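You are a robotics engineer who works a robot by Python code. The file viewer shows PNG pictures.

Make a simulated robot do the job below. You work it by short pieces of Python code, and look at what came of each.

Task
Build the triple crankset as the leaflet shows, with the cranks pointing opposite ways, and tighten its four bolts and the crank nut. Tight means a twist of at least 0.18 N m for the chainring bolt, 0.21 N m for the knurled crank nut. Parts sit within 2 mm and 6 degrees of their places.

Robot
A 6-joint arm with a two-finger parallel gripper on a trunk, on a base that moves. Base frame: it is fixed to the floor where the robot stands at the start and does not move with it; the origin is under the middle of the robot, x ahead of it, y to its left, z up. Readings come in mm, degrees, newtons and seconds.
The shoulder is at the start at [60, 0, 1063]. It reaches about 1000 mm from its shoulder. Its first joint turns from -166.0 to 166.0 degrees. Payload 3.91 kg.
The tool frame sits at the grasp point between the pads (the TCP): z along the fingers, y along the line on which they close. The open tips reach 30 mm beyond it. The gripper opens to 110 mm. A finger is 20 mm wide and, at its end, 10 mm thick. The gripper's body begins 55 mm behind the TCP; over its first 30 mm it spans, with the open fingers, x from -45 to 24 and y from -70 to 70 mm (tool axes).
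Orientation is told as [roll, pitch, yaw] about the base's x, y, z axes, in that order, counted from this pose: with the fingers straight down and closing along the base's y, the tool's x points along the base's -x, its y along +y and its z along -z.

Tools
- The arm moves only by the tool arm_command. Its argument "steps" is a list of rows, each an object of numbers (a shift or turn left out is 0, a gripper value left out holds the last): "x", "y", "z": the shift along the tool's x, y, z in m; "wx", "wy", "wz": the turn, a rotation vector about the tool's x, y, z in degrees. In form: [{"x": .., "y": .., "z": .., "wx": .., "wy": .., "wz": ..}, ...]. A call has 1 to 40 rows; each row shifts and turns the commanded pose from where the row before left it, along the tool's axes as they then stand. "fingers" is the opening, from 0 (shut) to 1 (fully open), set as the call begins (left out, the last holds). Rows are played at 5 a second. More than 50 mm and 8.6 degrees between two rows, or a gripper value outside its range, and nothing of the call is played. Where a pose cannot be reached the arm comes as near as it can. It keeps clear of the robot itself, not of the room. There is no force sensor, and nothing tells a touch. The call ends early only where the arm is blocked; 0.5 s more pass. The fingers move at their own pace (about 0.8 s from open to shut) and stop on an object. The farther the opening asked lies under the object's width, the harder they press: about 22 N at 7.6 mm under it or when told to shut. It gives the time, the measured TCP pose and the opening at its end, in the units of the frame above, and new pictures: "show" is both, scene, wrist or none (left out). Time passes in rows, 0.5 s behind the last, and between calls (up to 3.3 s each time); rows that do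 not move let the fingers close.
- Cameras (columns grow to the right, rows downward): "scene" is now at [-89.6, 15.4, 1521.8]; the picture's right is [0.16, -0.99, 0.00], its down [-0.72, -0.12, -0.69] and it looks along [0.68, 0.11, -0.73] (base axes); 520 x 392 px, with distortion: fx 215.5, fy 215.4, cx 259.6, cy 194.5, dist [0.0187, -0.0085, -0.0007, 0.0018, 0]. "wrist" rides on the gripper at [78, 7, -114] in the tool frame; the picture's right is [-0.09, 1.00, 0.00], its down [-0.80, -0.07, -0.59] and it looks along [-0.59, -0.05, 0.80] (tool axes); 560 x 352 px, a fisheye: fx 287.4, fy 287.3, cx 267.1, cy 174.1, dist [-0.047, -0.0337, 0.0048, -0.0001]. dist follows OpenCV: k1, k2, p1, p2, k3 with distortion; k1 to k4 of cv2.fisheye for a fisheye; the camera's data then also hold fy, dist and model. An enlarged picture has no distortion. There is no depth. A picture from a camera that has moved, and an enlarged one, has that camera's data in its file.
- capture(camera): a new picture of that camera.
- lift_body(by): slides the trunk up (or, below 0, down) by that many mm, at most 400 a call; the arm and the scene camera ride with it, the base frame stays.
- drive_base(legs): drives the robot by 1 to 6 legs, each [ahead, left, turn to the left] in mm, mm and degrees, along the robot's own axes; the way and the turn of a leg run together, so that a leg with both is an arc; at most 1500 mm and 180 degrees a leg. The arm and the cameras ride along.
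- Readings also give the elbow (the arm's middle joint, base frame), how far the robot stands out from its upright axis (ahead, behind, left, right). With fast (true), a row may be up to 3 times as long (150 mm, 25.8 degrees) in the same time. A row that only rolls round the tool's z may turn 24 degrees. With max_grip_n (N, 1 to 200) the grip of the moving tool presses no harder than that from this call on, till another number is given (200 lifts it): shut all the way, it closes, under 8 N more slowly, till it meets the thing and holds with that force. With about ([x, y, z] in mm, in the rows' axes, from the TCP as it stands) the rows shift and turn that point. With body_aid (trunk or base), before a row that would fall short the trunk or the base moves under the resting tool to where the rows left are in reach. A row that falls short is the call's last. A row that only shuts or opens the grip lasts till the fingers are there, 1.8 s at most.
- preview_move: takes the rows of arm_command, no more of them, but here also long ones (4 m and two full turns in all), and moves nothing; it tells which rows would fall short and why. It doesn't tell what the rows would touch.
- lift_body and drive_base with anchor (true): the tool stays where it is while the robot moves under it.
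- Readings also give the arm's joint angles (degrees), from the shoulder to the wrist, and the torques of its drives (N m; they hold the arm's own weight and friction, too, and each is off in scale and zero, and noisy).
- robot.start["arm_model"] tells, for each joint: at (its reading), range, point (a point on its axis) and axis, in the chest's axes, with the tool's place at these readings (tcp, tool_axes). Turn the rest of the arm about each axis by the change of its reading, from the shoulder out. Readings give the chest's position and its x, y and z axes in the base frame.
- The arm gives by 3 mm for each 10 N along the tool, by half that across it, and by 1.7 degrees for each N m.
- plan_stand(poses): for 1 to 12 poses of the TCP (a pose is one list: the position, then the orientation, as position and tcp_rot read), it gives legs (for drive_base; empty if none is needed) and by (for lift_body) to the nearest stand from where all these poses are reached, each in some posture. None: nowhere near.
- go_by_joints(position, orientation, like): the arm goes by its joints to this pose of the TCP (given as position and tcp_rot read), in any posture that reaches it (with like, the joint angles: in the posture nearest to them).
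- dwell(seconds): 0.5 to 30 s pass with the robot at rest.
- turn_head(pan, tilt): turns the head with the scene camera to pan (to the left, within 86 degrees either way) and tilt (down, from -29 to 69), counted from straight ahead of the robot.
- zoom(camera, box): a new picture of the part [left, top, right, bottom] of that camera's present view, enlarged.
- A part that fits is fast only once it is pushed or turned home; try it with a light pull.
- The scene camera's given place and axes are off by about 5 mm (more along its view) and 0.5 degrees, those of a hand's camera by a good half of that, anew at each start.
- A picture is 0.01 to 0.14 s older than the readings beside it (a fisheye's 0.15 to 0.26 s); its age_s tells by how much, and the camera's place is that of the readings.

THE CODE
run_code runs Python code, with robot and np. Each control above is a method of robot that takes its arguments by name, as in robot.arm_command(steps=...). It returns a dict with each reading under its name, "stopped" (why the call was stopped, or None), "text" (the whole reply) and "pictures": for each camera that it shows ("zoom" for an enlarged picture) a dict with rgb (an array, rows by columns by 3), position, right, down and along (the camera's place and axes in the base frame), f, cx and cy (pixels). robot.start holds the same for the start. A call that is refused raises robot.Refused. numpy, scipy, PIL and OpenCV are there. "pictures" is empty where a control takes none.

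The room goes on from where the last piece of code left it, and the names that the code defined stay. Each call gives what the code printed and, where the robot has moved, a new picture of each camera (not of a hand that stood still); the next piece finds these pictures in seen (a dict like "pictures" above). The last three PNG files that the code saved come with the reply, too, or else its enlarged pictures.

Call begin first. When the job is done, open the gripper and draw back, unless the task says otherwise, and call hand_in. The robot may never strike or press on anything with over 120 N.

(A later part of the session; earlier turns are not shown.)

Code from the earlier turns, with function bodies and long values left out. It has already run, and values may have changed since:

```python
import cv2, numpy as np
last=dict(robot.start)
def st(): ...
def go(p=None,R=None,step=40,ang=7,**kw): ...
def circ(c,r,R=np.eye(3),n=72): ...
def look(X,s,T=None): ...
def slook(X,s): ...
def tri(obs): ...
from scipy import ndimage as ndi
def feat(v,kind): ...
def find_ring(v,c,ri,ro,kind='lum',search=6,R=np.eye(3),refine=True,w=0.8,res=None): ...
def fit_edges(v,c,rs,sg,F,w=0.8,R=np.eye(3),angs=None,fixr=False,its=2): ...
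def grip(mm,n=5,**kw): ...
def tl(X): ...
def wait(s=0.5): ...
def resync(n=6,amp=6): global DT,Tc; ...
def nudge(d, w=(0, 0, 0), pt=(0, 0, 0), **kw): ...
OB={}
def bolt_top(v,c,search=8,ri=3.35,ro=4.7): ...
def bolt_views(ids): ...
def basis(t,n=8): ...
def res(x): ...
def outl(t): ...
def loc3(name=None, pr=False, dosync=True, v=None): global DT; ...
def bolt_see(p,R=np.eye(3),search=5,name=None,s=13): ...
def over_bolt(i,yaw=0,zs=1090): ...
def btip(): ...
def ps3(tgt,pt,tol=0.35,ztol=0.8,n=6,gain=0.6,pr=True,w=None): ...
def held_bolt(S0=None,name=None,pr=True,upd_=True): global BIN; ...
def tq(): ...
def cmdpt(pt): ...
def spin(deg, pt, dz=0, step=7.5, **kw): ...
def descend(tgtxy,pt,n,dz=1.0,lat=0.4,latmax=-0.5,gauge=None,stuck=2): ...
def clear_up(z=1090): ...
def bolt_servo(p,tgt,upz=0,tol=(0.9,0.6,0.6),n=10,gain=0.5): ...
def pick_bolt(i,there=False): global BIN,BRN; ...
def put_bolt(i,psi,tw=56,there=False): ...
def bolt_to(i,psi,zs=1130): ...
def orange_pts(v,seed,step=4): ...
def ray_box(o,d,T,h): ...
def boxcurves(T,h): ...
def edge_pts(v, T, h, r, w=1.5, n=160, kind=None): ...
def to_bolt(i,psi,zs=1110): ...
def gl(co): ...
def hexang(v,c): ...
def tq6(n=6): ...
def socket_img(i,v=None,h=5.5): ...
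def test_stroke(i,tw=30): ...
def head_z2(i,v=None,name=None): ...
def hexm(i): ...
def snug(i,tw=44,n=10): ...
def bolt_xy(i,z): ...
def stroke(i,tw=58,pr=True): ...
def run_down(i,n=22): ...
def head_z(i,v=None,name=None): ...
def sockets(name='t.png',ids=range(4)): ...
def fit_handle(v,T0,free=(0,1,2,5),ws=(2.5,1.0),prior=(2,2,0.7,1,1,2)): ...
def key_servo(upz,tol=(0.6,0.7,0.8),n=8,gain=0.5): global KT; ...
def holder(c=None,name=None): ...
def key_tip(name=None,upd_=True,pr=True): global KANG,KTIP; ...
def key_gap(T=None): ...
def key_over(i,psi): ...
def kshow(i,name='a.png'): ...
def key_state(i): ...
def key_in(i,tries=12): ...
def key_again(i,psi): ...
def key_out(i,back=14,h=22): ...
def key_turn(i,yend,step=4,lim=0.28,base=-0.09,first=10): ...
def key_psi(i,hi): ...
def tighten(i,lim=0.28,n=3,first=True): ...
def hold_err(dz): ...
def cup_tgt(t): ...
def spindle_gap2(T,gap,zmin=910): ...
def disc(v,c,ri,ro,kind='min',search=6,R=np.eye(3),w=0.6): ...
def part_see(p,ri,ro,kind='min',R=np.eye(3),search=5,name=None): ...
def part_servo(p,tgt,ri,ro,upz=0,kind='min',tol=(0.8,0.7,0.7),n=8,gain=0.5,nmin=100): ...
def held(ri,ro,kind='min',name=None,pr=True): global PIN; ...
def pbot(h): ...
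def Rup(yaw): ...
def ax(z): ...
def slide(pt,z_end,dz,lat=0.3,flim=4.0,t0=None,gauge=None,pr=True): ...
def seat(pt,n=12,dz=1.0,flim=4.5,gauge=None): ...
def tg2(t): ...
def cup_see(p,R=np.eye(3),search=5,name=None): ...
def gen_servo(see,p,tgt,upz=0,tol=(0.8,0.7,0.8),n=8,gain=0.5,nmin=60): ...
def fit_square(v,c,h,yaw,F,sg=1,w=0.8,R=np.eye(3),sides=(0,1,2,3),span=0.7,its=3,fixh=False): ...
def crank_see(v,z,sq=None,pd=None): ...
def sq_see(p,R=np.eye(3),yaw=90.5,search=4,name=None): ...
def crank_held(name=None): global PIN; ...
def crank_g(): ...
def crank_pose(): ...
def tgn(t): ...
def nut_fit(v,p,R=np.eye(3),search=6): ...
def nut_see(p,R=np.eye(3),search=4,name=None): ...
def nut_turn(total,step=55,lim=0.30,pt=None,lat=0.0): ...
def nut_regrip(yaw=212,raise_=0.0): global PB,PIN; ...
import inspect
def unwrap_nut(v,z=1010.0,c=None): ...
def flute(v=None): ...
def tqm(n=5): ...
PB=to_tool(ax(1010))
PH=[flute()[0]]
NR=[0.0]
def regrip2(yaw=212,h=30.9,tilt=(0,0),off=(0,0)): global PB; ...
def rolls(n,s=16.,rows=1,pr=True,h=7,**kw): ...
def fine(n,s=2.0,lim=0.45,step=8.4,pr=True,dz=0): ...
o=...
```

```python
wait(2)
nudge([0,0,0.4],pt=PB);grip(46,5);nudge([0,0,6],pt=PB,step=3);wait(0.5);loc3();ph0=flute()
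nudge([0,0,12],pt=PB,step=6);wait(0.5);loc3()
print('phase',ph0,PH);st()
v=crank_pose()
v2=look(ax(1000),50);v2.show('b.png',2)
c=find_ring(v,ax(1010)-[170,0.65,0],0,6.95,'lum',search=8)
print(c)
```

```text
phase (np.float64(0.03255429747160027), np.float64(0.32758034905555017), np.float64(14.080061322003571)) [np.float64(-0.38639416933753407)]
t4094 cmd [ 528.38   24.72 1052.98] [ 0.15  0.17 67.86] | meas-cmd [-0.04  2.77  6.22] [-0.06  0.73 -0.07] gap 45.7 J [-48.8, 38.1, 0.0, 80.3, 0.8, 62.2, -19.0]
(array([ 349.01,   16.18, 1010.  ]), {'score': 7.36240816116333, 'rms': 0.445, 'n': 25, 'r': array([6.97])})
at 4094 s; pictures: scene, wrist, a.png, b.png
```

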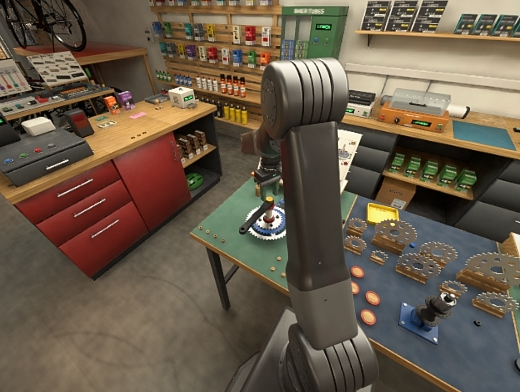

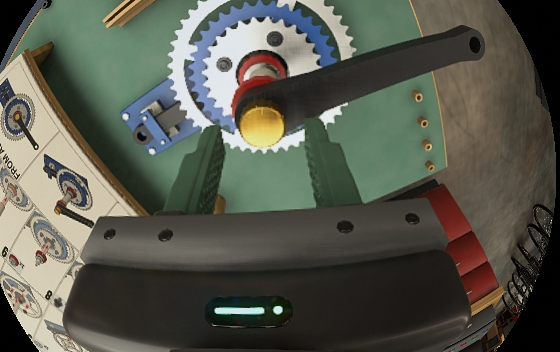

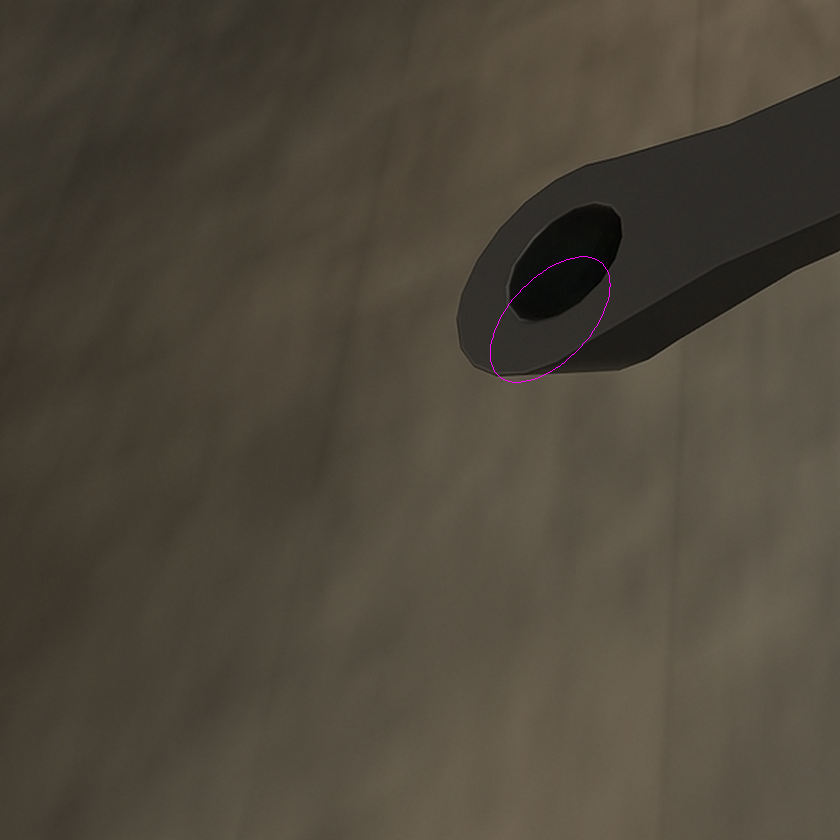

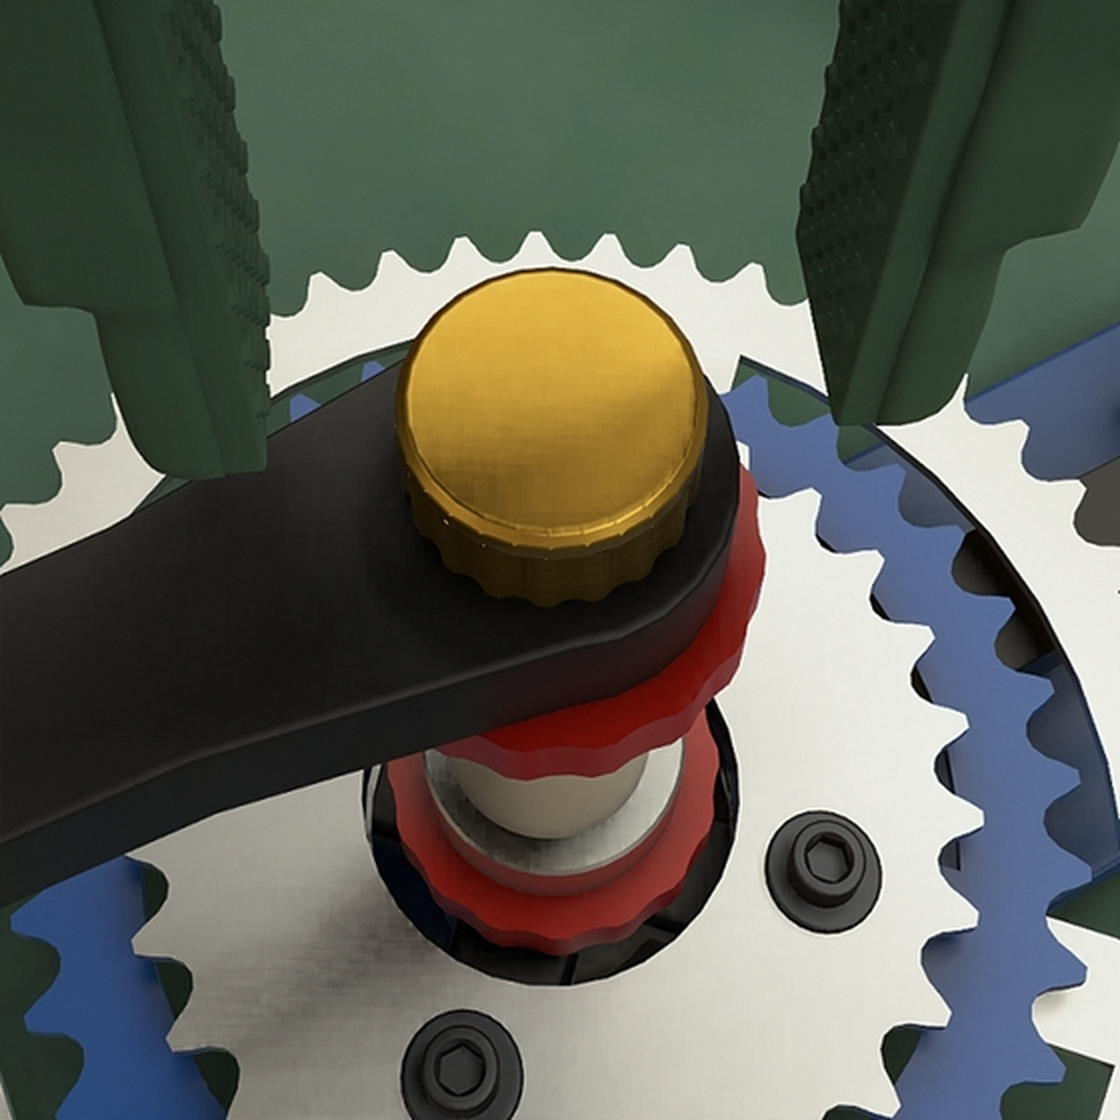

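```python
clear_up(1140);resync(4)
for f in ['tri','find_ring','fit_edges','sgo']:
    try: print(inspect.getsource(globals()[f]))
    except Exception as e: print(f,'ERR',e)
print(OB)
wait(0.5);vv=loc3();print(vv.n,vv.e);st()
v=crank_pose()
```

```text
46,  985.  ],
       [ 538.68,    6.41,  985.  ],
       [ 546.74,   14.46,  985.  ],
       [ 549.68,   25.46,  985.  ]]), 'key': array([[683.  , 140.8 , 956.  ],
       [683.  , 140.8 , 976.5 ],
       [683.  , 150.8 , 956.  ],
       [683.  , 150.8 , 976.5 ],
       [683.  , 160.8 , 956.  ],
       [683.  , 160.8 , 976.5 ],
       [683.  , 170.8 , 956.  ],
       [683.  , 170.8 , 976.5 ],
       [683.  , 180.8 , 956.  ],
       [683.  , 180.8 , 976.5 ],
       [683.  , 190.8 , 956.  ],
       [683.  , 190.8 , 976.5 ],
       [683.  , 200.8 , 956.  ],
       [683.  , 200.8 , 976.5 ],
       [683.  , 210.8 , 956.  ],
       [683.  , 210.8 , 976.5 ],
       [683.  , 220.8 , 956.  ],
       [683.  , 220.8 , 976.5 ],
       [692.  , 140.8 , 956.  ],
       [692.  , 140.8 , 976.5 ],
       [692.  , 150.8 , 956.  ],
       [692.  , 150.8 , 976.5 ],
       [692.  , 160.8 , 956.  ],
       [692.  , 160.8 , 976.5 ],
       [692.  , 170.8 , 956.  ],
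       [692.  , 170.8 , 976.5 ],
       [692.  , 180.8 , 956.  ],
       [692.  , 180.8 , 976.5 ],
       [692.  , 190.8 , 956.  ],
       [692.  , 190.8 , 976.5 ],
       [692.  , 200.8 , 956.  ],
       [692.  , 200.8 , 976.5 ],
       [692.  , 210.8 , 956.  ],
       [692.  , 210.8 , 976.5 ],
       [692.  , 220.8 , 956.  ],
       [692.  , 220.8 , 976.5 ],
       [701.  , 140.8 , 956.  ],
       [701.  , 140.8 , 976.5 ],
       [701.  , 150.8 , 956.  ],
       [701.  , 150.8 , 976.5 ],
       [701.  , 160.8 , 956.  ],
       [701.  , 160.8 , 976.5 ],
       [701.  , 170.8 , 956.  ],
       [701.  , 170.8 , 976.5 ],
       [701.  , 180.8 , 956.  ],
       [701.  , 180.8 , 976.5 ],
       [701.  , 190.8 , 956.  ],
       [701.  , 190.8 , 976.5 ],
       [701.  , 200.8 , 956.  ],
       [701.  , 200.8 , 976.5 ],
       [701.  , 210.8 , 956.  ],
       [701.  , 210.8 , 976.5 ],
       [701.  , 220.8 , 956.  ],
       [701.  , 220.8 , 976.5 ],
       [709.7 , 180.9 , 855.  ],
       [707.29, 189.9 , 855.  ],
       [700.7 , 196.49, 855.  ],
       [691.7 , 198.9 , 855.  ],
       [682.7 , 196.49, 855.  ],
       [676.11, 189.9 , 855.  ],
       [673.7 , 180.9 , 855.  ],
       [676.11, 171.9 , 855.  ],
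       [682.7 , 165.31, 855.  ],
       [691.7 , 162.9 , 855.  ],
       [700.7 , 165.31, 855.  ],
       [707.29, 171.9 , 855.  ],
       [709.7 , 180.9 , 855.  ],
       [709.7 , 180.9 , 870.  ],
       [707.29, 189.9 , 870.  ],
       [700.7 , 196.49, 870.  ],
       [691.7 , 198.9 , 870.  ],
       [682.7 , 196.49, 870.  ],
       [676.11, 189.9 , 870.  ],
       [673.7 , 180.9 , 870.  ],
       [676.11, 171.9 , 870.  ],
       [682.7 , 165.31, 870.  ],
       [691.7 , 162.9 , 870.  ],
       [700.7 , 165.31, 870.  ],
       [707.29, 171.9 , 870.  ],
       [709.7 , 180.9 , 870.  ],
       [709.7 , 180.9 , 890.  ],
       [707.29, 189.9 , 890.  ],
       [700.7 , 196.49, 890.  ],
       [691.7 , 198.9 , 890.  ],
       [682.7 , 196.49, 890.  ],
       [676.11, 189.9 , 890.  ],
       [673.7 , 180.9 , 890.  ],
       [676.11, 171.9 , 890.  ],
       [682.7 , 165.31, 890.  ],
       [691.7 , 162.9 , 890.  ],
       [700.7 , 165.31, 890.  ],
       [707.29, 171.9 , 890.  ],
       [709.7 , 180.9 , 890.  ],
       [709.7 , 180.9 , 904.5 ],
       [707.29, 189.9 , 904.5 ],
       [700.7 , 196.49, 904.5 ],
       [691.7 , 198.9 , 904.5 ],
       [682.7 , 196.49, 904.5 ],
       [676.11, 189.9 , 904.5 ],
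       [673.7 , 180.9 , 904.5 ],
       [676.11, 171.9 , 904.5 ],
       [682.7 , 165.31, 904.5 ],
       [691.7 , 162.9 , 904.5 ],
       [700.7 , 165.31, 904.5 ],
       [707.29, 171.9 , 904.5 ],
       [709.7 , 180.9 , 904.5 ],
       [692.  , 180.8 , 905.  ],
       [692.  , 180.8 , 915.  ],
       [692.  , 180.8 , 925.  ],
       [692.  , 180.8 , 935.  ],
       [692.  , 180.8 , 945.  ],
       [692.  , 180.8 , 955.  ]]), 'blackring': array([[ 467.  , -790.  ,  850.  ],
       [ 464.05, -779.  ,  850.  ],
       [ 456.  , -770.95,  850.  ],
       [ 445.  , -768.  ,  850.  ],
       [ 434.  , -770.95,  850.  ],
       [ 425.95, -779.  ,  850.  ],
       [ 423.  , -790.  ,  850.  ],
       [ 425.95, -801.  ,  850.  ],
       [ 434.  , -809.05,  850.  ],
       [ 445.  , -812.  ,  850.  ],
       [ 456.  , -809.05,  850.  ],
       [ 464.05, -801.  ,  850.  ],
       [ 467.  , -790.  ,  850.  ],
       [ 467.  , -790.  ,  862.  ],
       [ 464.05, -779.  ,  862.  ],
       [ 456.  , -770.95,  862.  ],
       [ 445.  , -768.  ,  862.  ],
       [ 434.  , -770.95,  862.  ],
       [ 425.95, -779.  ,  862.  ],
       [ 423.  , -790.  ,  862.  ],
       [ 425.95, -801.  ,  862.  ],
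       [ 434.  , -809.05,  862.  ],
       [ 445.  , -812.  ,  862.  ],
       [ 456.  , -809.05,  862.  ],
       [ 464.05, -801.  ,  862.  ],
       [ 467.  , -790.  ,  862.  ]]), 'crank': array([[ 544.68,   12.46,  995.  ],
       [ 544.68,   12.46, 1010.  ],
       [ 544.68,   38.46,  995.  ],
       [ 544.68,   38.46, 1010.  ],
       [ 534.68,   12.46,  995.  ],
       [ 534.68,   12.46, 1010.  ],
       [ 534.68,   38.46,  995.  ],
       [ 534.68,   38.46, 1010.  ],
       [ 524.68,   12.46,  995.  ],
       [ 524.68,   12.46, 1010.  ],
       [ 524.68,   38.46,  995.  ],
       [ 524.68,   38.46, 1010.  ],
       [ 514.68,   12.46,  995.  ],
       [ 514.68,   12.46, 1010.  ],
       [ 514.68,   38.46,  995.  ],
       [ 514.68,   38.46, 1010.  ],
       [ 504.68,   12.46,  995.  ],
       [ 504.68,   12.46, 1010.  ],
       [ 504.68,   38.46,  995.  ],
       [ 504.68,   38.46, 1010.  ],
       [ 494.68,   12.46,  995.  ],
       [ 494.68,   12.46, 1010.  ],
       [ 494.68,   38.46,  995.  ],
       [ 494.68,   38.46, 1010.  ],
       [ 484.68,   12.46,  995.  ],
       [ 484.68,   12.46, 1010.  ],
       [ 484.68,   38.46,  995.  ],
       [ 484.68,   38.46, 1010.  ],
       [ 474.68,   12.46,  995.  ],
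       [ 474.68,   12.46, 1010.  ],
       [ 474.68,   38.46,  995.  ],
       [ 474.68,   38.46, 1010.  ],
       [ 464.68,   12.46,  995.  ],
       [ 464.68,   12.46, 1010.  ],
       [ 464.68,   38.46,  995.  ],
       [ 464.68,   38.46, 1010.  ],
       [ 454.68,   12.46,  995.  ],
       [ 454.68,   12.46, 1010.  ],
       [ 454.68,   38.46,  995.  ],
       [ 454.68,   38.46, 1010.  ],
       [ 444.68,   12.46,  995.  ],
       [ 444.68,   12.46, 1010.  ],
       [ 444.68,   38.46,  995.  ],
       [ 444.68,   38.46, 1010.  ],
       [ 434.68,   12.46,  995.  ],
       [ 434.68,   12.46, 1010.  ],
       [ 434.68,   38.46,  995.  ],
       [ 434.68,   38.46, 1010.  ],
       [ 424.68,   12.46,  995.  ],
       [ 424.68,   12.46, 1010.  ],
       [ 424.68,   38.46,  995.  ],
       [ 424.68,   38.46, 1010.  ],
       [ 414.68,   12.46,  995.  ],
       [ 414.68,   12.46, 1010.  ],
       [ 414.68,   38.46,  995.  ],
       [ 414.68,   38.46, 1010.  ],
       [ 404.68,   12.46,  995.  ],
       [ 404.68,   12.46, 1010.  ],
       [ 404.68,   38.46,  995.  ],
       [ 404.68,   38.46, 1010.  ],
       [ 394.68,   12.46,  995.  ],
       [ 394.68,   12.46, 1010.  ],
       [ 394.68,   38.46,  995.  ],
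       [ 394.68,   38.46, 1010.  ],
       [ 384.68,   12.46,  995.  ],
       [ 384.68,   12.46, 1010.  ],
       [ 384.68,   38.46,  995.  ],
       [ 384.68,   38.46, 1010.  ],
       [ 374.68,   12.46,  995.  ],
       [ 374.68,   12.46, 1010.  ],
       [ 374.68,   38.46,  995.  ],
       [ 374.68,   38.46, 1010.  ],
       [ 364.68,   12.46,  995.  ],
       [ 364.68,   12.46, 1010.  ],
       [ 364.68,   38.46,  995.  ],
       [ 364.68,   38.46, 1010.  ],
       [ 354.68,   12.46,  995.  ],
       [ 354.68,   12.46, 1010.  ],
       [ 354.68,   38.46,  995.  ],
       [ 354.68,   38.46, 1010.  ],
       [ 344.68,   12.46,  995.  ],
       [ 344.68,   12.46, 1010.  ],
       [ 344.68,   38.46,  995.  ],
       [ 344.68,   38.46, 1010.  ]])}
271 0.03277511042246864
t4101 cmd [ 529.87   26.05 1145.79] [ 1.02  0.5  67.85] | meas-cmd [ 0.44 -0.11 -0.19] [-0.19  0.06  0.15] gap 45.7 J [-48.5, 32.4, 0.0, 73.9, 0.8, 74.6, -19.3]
at 4101 s; pictures: scene, wrist, a.png
```

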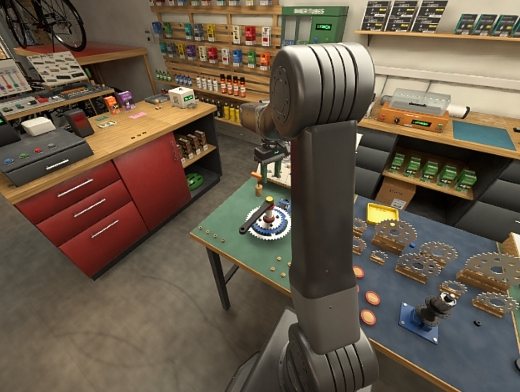

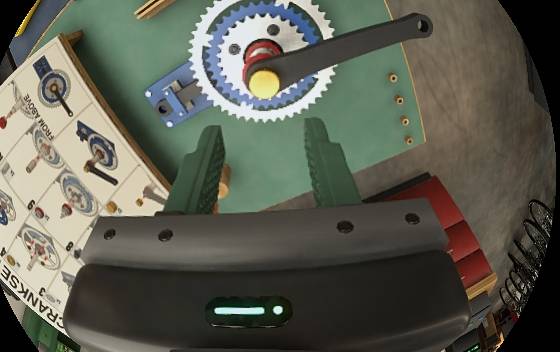

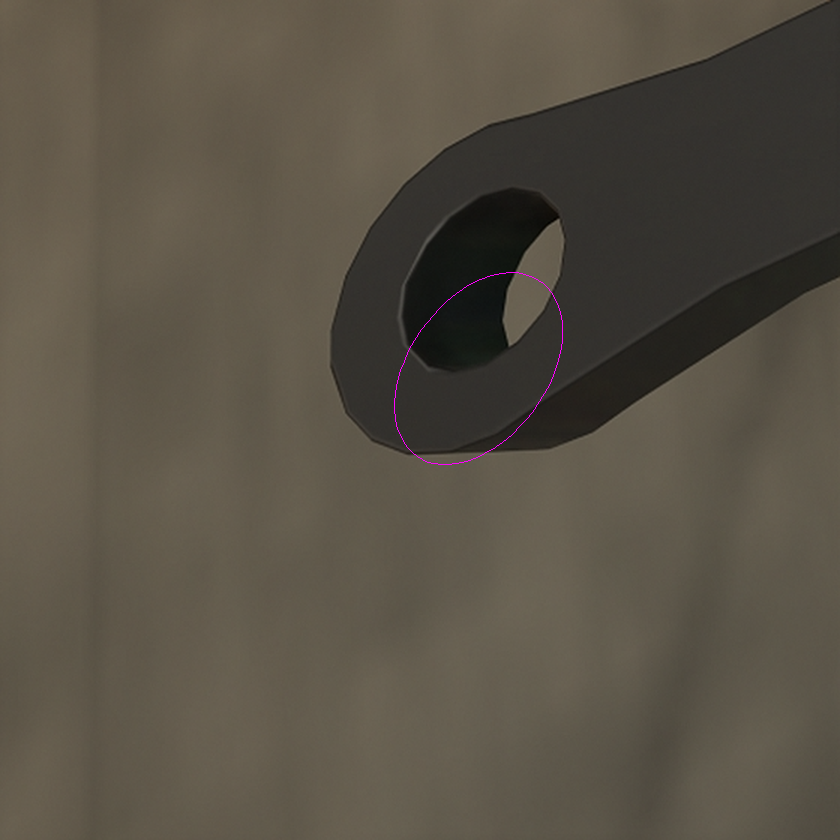

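```python
VV=[]
def eyes(tag):
    wait(0.5);g=loc3();va=look(ax(1010)+[-170,5,0],22);vb=look(ax(880)+[170,0,0],35)
    VV.append((va,vb));print(tag,g.n,round(g.e,2));return va,vb
va,vb=eyes('a');va.show('a.png',1.2);vb.show('b.png',1.5)
```

```text
a 269 0.03
at 4102 s; pictures: scene, wrist, a.png, b.png
```

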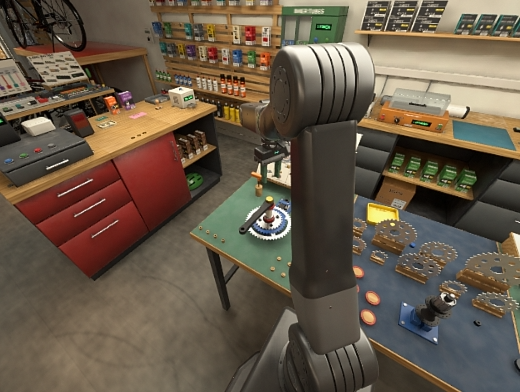

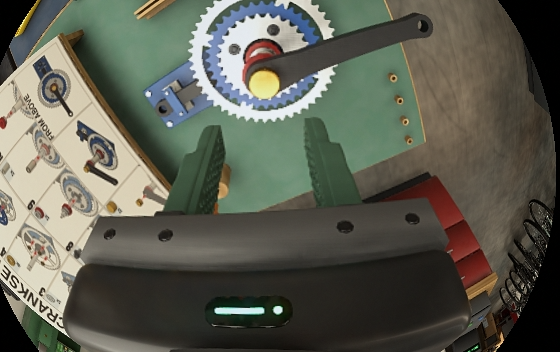

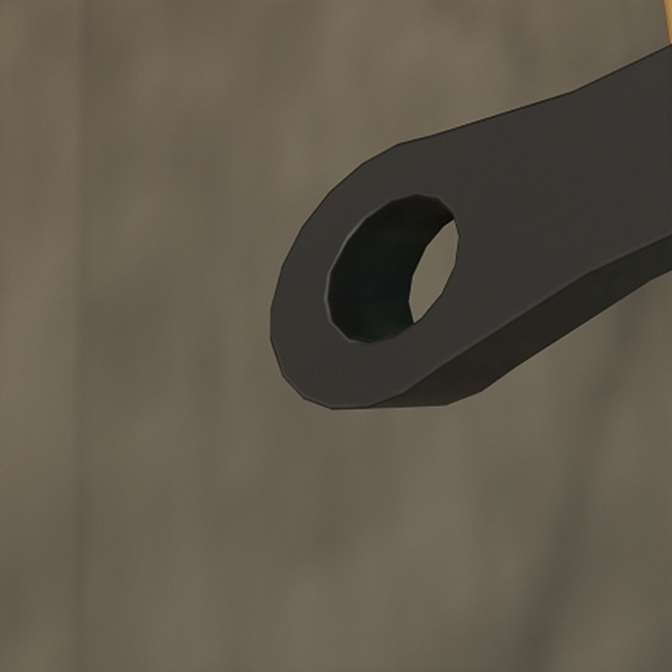

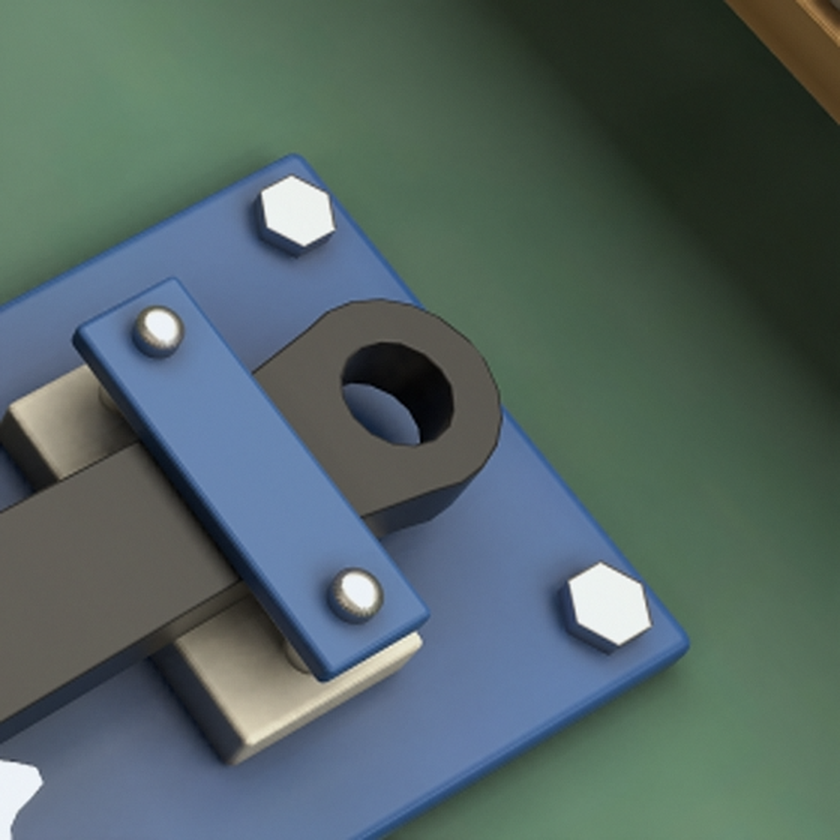

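```python
spin(68+80,[0,0,0],step=8.4);st()
va,vb=eyes('b');va.show('a.png',1.2);vb.show('b.png',1.5)
```

```text
t4106 cmd [ 529.87   26.05 1145.79] [  1.02   0.5  -80.15] | meas-cmd [ 0.49 -0.75 -0.49] [-0.22  0.08 -0.05] gap 45.7 J [-48.9, 31.7, 0.0, 75.3, -0.3, 72.0, 129.6]
b 262 0.03
at 4107 s; pictures: scene, wrist, a.png, b.png
```

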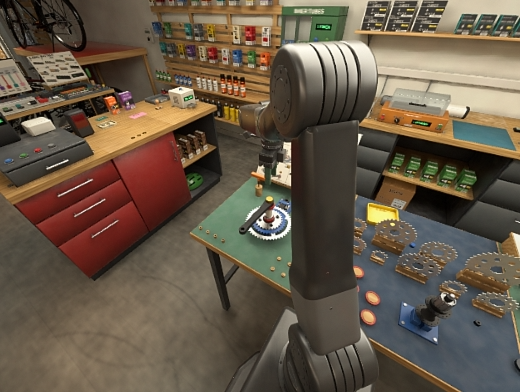

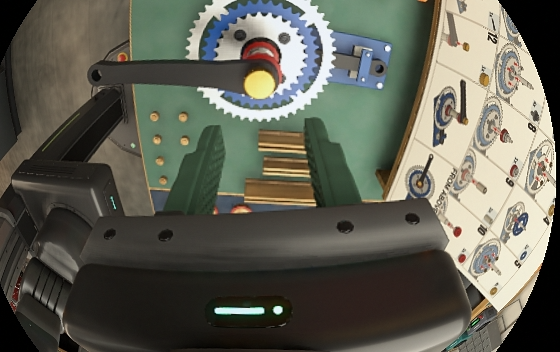

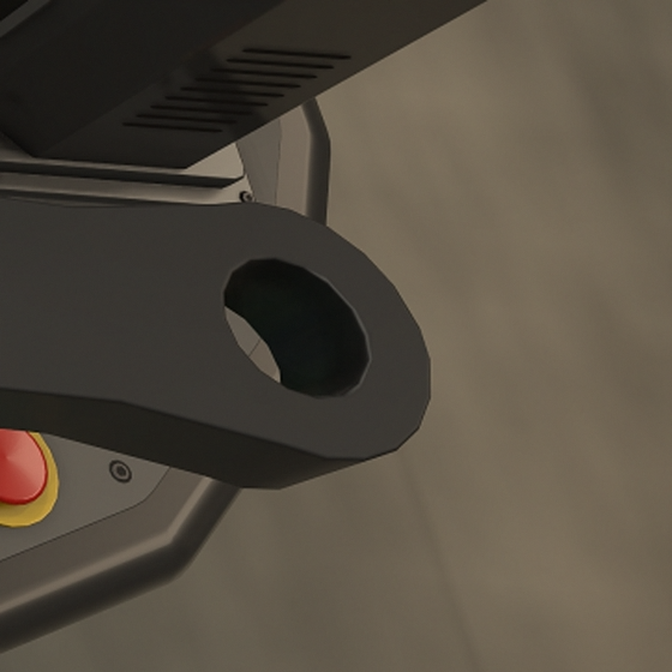

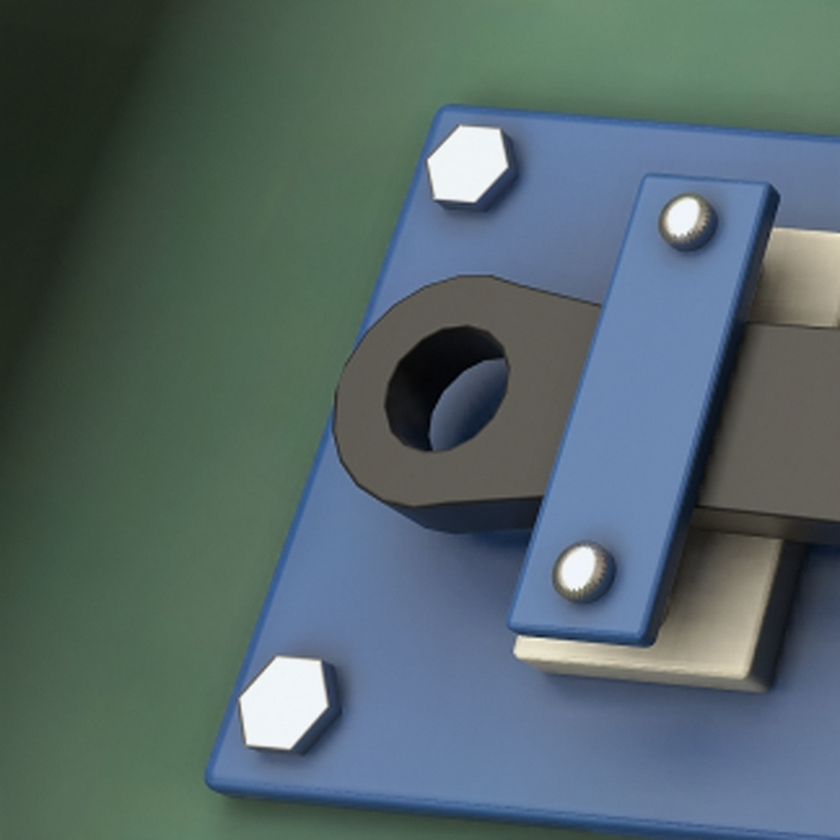

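```python
U,e1=tri([(VV[0][0],VV[0][0].px([393,269],1.2)),(VV[1][0],VV[1][0].px([297,328],1.2))])
Lw,e2=tri([(VV[0][1],VV[0][1].px([398,393],1.5)),(VV[1][1],VV[1][1].px([447,388],1.5))])
print(U,e1,Lw,e2)
a=U-ax(U[2]);b=Lw-ax(Lw[2]);print(a,b,np.degrees(np.arctan2(a[1],a[0])),np.degrees(np.arctan2(b[1],b[0])))
```

```text
[ 357.25   32.26 1008.44] [0.1 0.1] [697.64  26.11 881.62] [0.02 0.02]
[-170.43    6.8     0.  ] [169.96   0.65   0.  ] 177.7154606764258 0.2200180578762256
at 4107 s; pictures: none, as the robot has not moved
```

```python
spin(-170,[0,0,0],step=8.4);grip(0,4)
go([357.5,64,1145],Rup(90));go([357.5,64,1075],Rup(90));wait(0.5);st()
g=loc3();print(g.n,g.e,tl([0,0,30]))
def eye(name=None):
    v=look(EY[0],22);F=ndi.gaussian_filter(-feat(v,'lum'),0.6)
    c,rs,inf=fit_edges(v,EY[0].copy(),[6.95],[-1],F,1.2,np.eye(3),its=3)
    if name: v.show(name,1.5,curves=[circ(c,rs[0])])
    return c,rs,inf
EY=[U.copy()]
print(eye('a.png'))
```

```text
t4117 cmd [ 357.5   64.  1075. ] [ 0.15  0.17 89.86] | meas-cmd [ 1.09 -1.72 -0.8 ] [-0.23 -0.05  0.14] gap 0.2 J [-68.9, 28.4, 0.0, 94.0, -0.1, 58.0, -20.6]
228 0.03830594805507654 [ 358.02   62.91 1044.35]
(array([ 357.58,   32.41, 1008.44]), [np.float64(7.049013724606411)], {'rms': 0.037, 'n': 83})
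at 4118 s; pictures: scene, wrist, a.png
```

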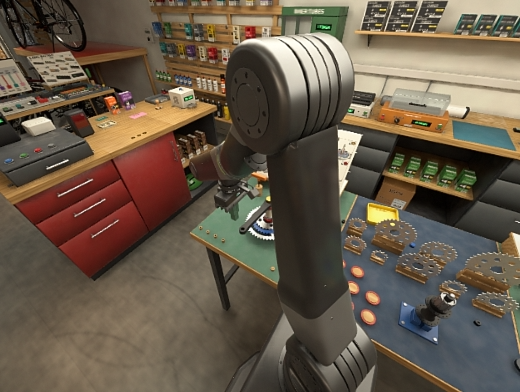

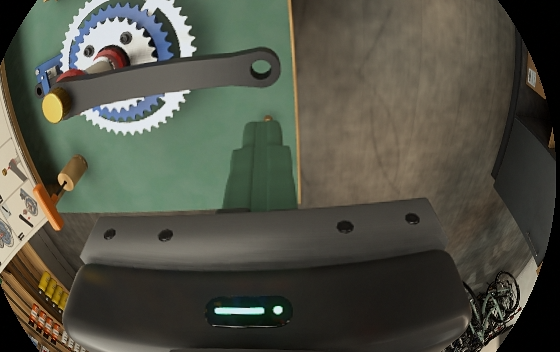

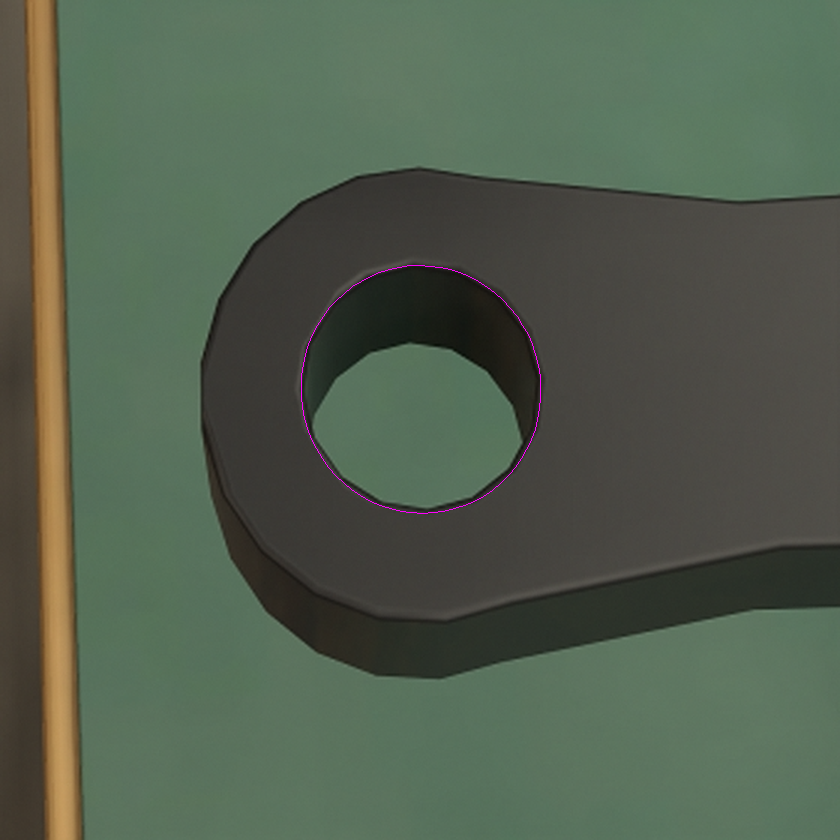

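```python
go([357.5,63,1029],Rup(90),step=15);wait(0.5);g=loc3();print(g.n,tl([0,0,30]),eye()[0],tq())
nudge([0,-3,0]);wait(0.5);loc3();off0=tl([0,0,30])-cmdpt([0,0,30]);t00=tq();print(tl([0,0,30]),eye()[0],t00)
for i in range(14):
    nudge([0,-1.0,0]);wait(0.5);g=loc3();c,rs,inf=eye();EY[0]=c
    tip=tl([0,0,30]);lagv=(tip-cmdpt([0,0,30])-off0)[1]
    print('tip',tip.round(2),'eye',c.round(2),'gap %.2f'%(tip[1]-10-c[1]-13),'lag %.2f'%lagv,'dtq',(tq()-t00).round(2),g.n,inf)
    if c[1]<25.4 or lagv>1.3 or abs((tq()-t00)[4])>1.3: break
eye('a.png')
```

```text
184 [358.68  64.   999.62] [ 357.6    32.63 1008.44] [ -0.54 -16.31   0.26  -6.95  -0.47  -0.02  -0.1 ]
[ 358.79   60.68 1000.36] [ 357.56   32.55 1008.44] [ -0.45 -16.36   0.31  -6.93  -0.47  -0.03  -0.09]
tip [ 358.47   59.97 1000.14] eye [ 357.59   32.53 1008.44] gap 4.44 lag 0.29 dtq [-0.07  0.05  0.04  0.    0.    0.01 -0.02] 185 {'rms': 0.041, 'n': 85}
tip [ 358.27   58.76 1000.7 ] eye [ 357.58   32.63 1008.44] gap 3.13 lag 0.08 dtq [-0.04  0.27  0.05  0.01 -0.01  0.01  0.  ] 185 {'rms': 0.041, 'n': 85}
tip [358.64  57.66 999.7 ] eye [ 357.57   32.57 1008.44] gap 2.09 lag -0.02 dtq [-0.05  0.23  0.08 -0.06  0.    0.02 -0.01] 183 {'rms': 0.038, 'n': 85}
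tip [358.39  57.15 999.53] eye [ 357.57   32.51 1008.44] gap 1.64 lag 0.46 dtq [ 0.    0.12 -0.01  0.02 -0.01 -0.01 -0.01] 186 {'rms': 0.039, 'n': 85}
tip [358.64  55.6  999.21] eye [ 357.55   32.27 1008.44] gap 0.34 lag -0.08 dtq [-0.07  0.32 -0.03  0.05  0.    0.03 -0.02] 187 {'rms': 0.039, 'n': 83}
tip [358.49  55.34 999.72] eye [ 357.56   32.04 1008.44] gap 0.30 lag 0.65 dtq [-0.01  0.53  0.04  0.14 -0.01  0.1   0.01] 183 {'rms': 0.037, 'n': 83}
tip [358.84  54.18 999.18] eye [ 357.55   30.86 1008.44] gap 0.32 lag 0.50 dtq [-0.05  0.85  0.06  0.14 -0.06  0.19  0.01] 191 {'rms': 0.035, 'n': 83}
tip [359.05  52.82 998.64] eye [ 357.48   29.49 1008.44] gap 0.33 lag 0.13 dtq [ 0.06  0.58  0.08 -0.02 -0.07  0.16  0.01] 185 {'rms': 0.036, 'n': 84}
tip [358.88  52.33 999.56] eye [ 357.44   29.14 1008.44] gap 0.19 lag 0.65 dtq [ 0.    0.59  0.01  0.14 -0.02  0.07 -0.01] 189 {'rms': 0.038, 'n': 83}
tip [358.24  50.99 998.78] eye [ 357.4    27.58 1008.44] gap 0.41 lag 0.31 dtq [-0.1   0.83  0.09  0.05 -0.04  0.13  0.01] 190 {'rms': 0.039, 'n': 84}
tip [358.06  50.39 999.38] eye [ 357.41   27.03 1008.44] gap 0.37 lag 0.71 dtq [-0.1   0.72  0.06  0.08 -0.01  0.06 -0.01] 184 {'rms': 0.039, 'n': 84}
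tip [358.73  48.77 999.52] eye [ 357.4    25.5  1008.44] gap 0.27 lag 0.08 dtq [-0.03  1.01  0.11  0.12 -0.05  0.14 -0.01] 188 {'rms': 0.04, 'n': 84}
tip [358.55  48.36 999.89] eye [ 357.42   24.99 1008.44] gap 0.38 lag 0.68 dtq [-0.03  0.72  0.02  0.03 -0.02  0.06 -0.01] 190 {'rms': 0.037, 'n': 84}
at 4141 s; pictures: scene, wrist, a.png
```

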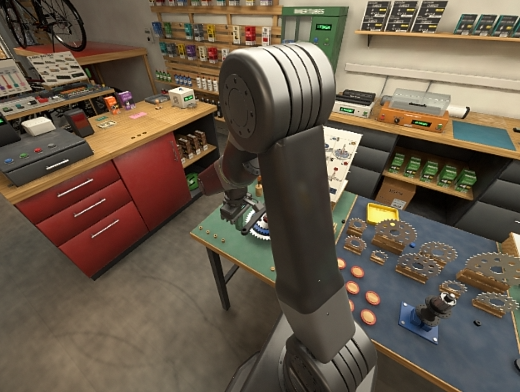

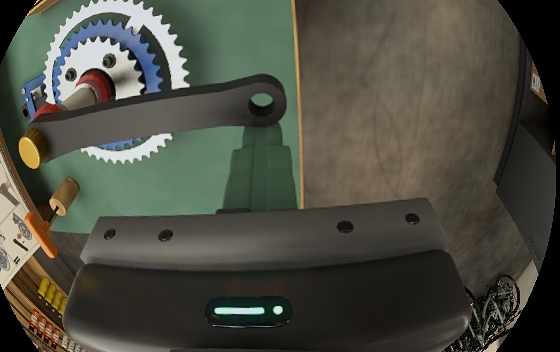

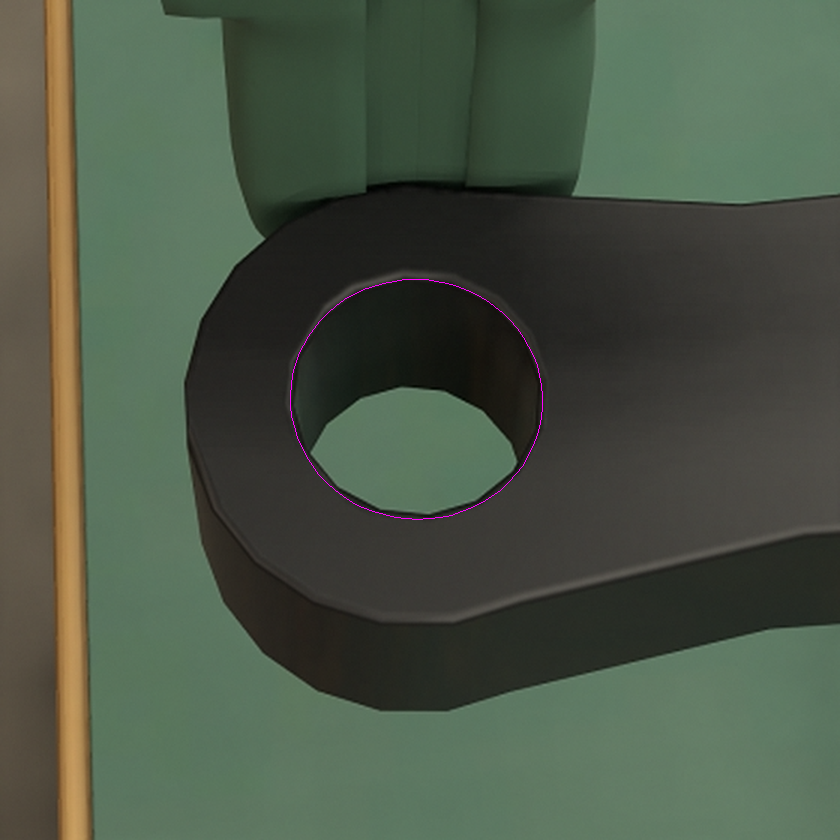

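```python
nudge([0,8,0],step=4);wait(2);loc3();print('eye',eye()[0])
go([357.5,58,1145],Rup(90),step=25);wait(0.5);loc3();print('eye',eye()[0])
go([528,25,1145],Rup(90));go([528,25,1066],Rup(90),step=20);wait(0.5);loc3();print(tl([0,0,30]),'nut phase',flute(),PH)
print('eye',eye()[0])
look(ax(985),60).show('a.png',2)
```

```text
eye [ 357.38   25.07 1008.44]
eye [ 357.36   24.98 1008.44]
[ 528.57   23.45 1039.02] nut phase (np.float64(1.537719033180418), np.float64(0.33041338967359873), np.float64(13.937402253273163)) [np.float64(-0.38639416933753407)]
eye [ 356.67   25.19 1008.44]
at 4151 s; pictures: scene, wrist, a.png
```

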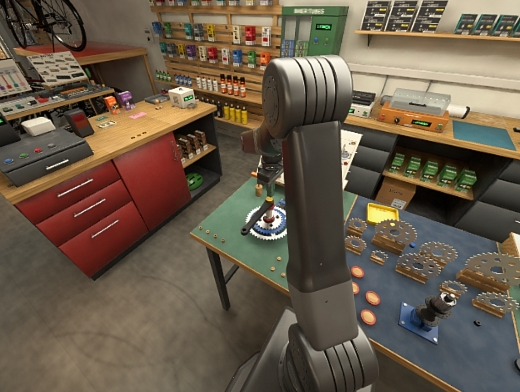

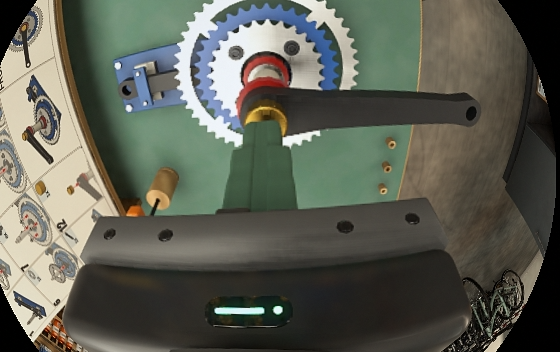

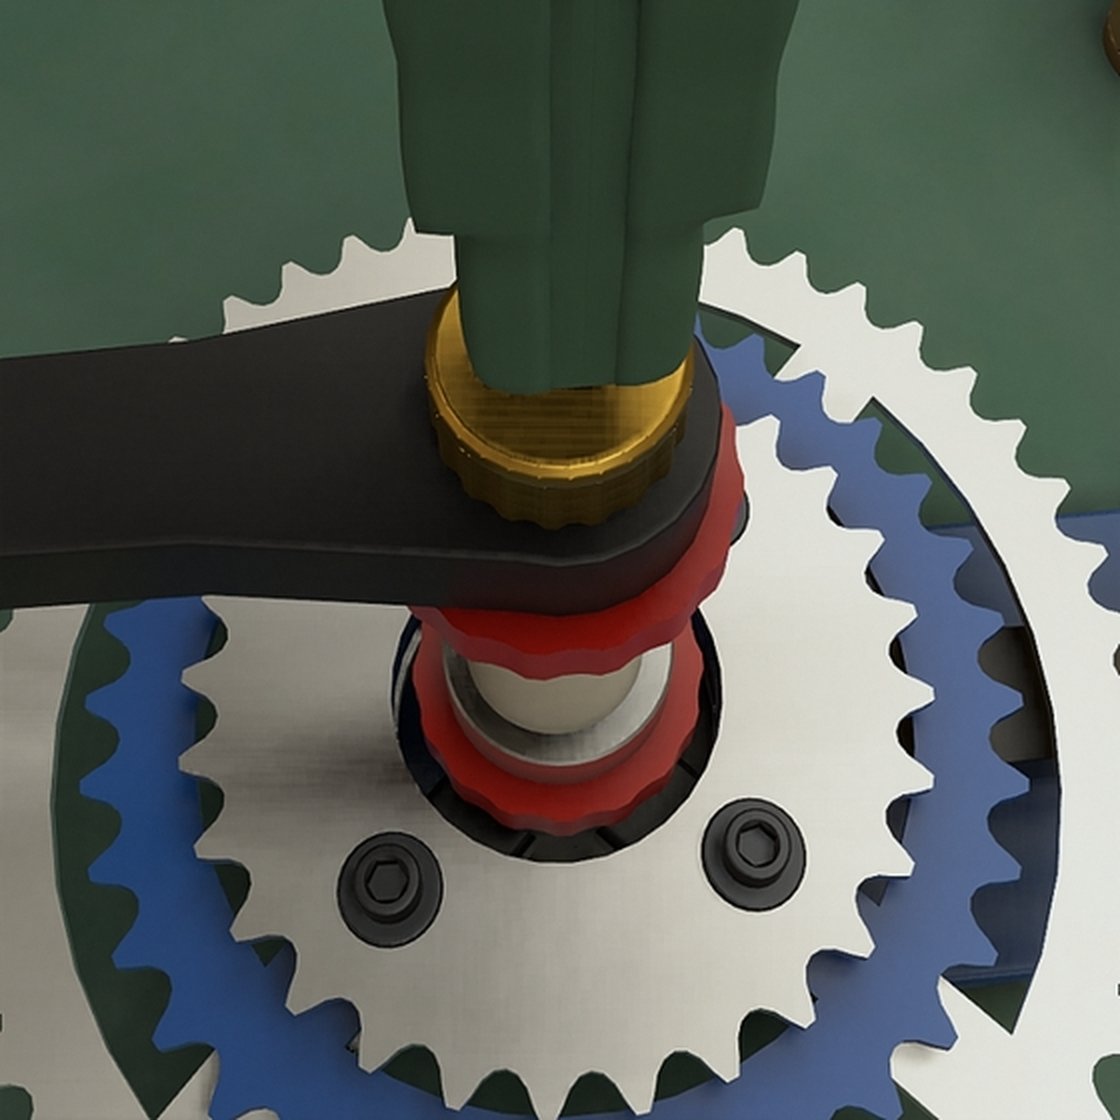

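```python
grip(60,5)
for i in range(3):
    loc3();print(last['clock'],np.round(flute(),2),eye()[0]);wait(30)
loc3();print(last['clock'],np.round(flute(),2),eye()[0])
spin(22,[0,0,0]);nudge([0,0,-8]);wait(0.5);loc3();print('same view as before',np.round(flute(),2))
```

```text
4153.0 [ 1.49  0.33 14.08] [ 357.15   24.95 1008.44]
4183.6 [ 1.5   0.33 14.06] [ 357.14   24.97 1008.44]
4214.1 [ 1.49  0.33 14.08] [ 357.18   24.96 1008.44]
4244.6 [ 1.54  0.33 14.07] [ 357.14   24.95 1008.44]
same view as before [ 1.35  0.32 14.1 ]
at 4247 s; pictures: scene, wrist, 10885_zoom.png, 10891_zoom.png, 10892_zoom.png
```

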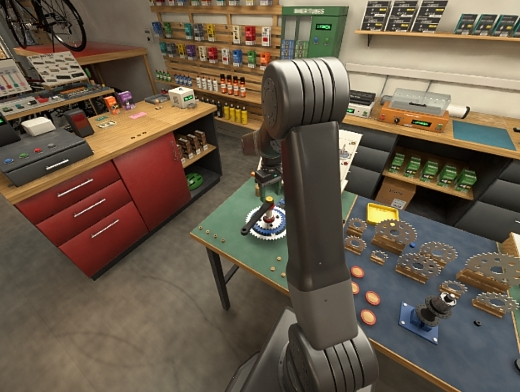

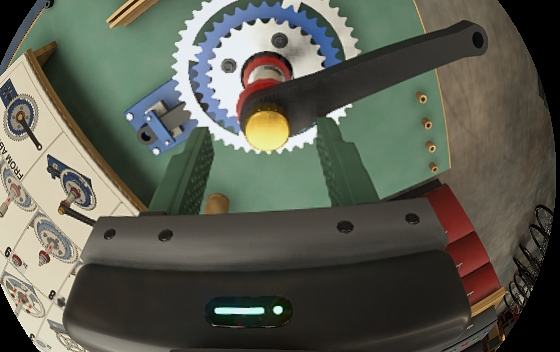

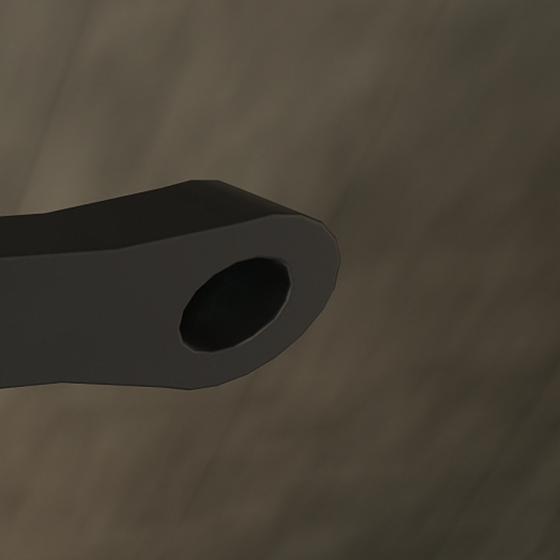

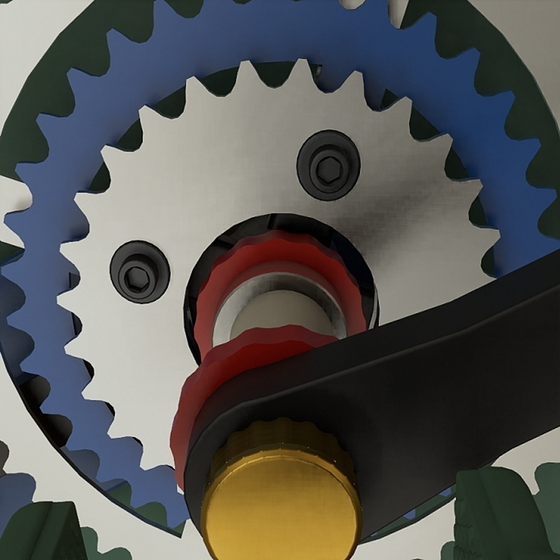

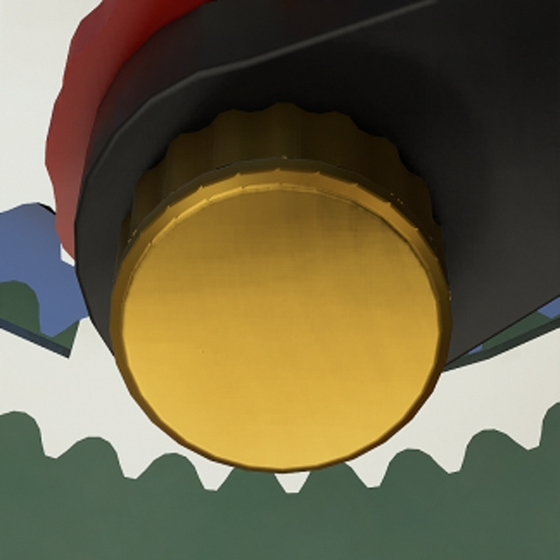

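```python
clear_up(1180);grip(110,5)
go([470,-60,1220],Rup(0));wait(0.5)
go([400,-160,1230],Rup(0));wait(0.5);st()
s=slook(ax(940),190);s.show('a.png',2)
s=slook([692,181,920],120);s.show('b.png',1.5)
```

```text
t4256 cmd [ 400. -160. 1230.] [ 0.15  0.17 -0.14] | meas-cmd [-0.31 -0.75  1.2 ] [-0.15 -0.17  0.04] gap 109.8 J [-44.3, 0.0, 0.0, 98.9, 0.0, 81.1, 45.0]
at 4256 s; pictures: scene, wrist, a.png, b.png
```

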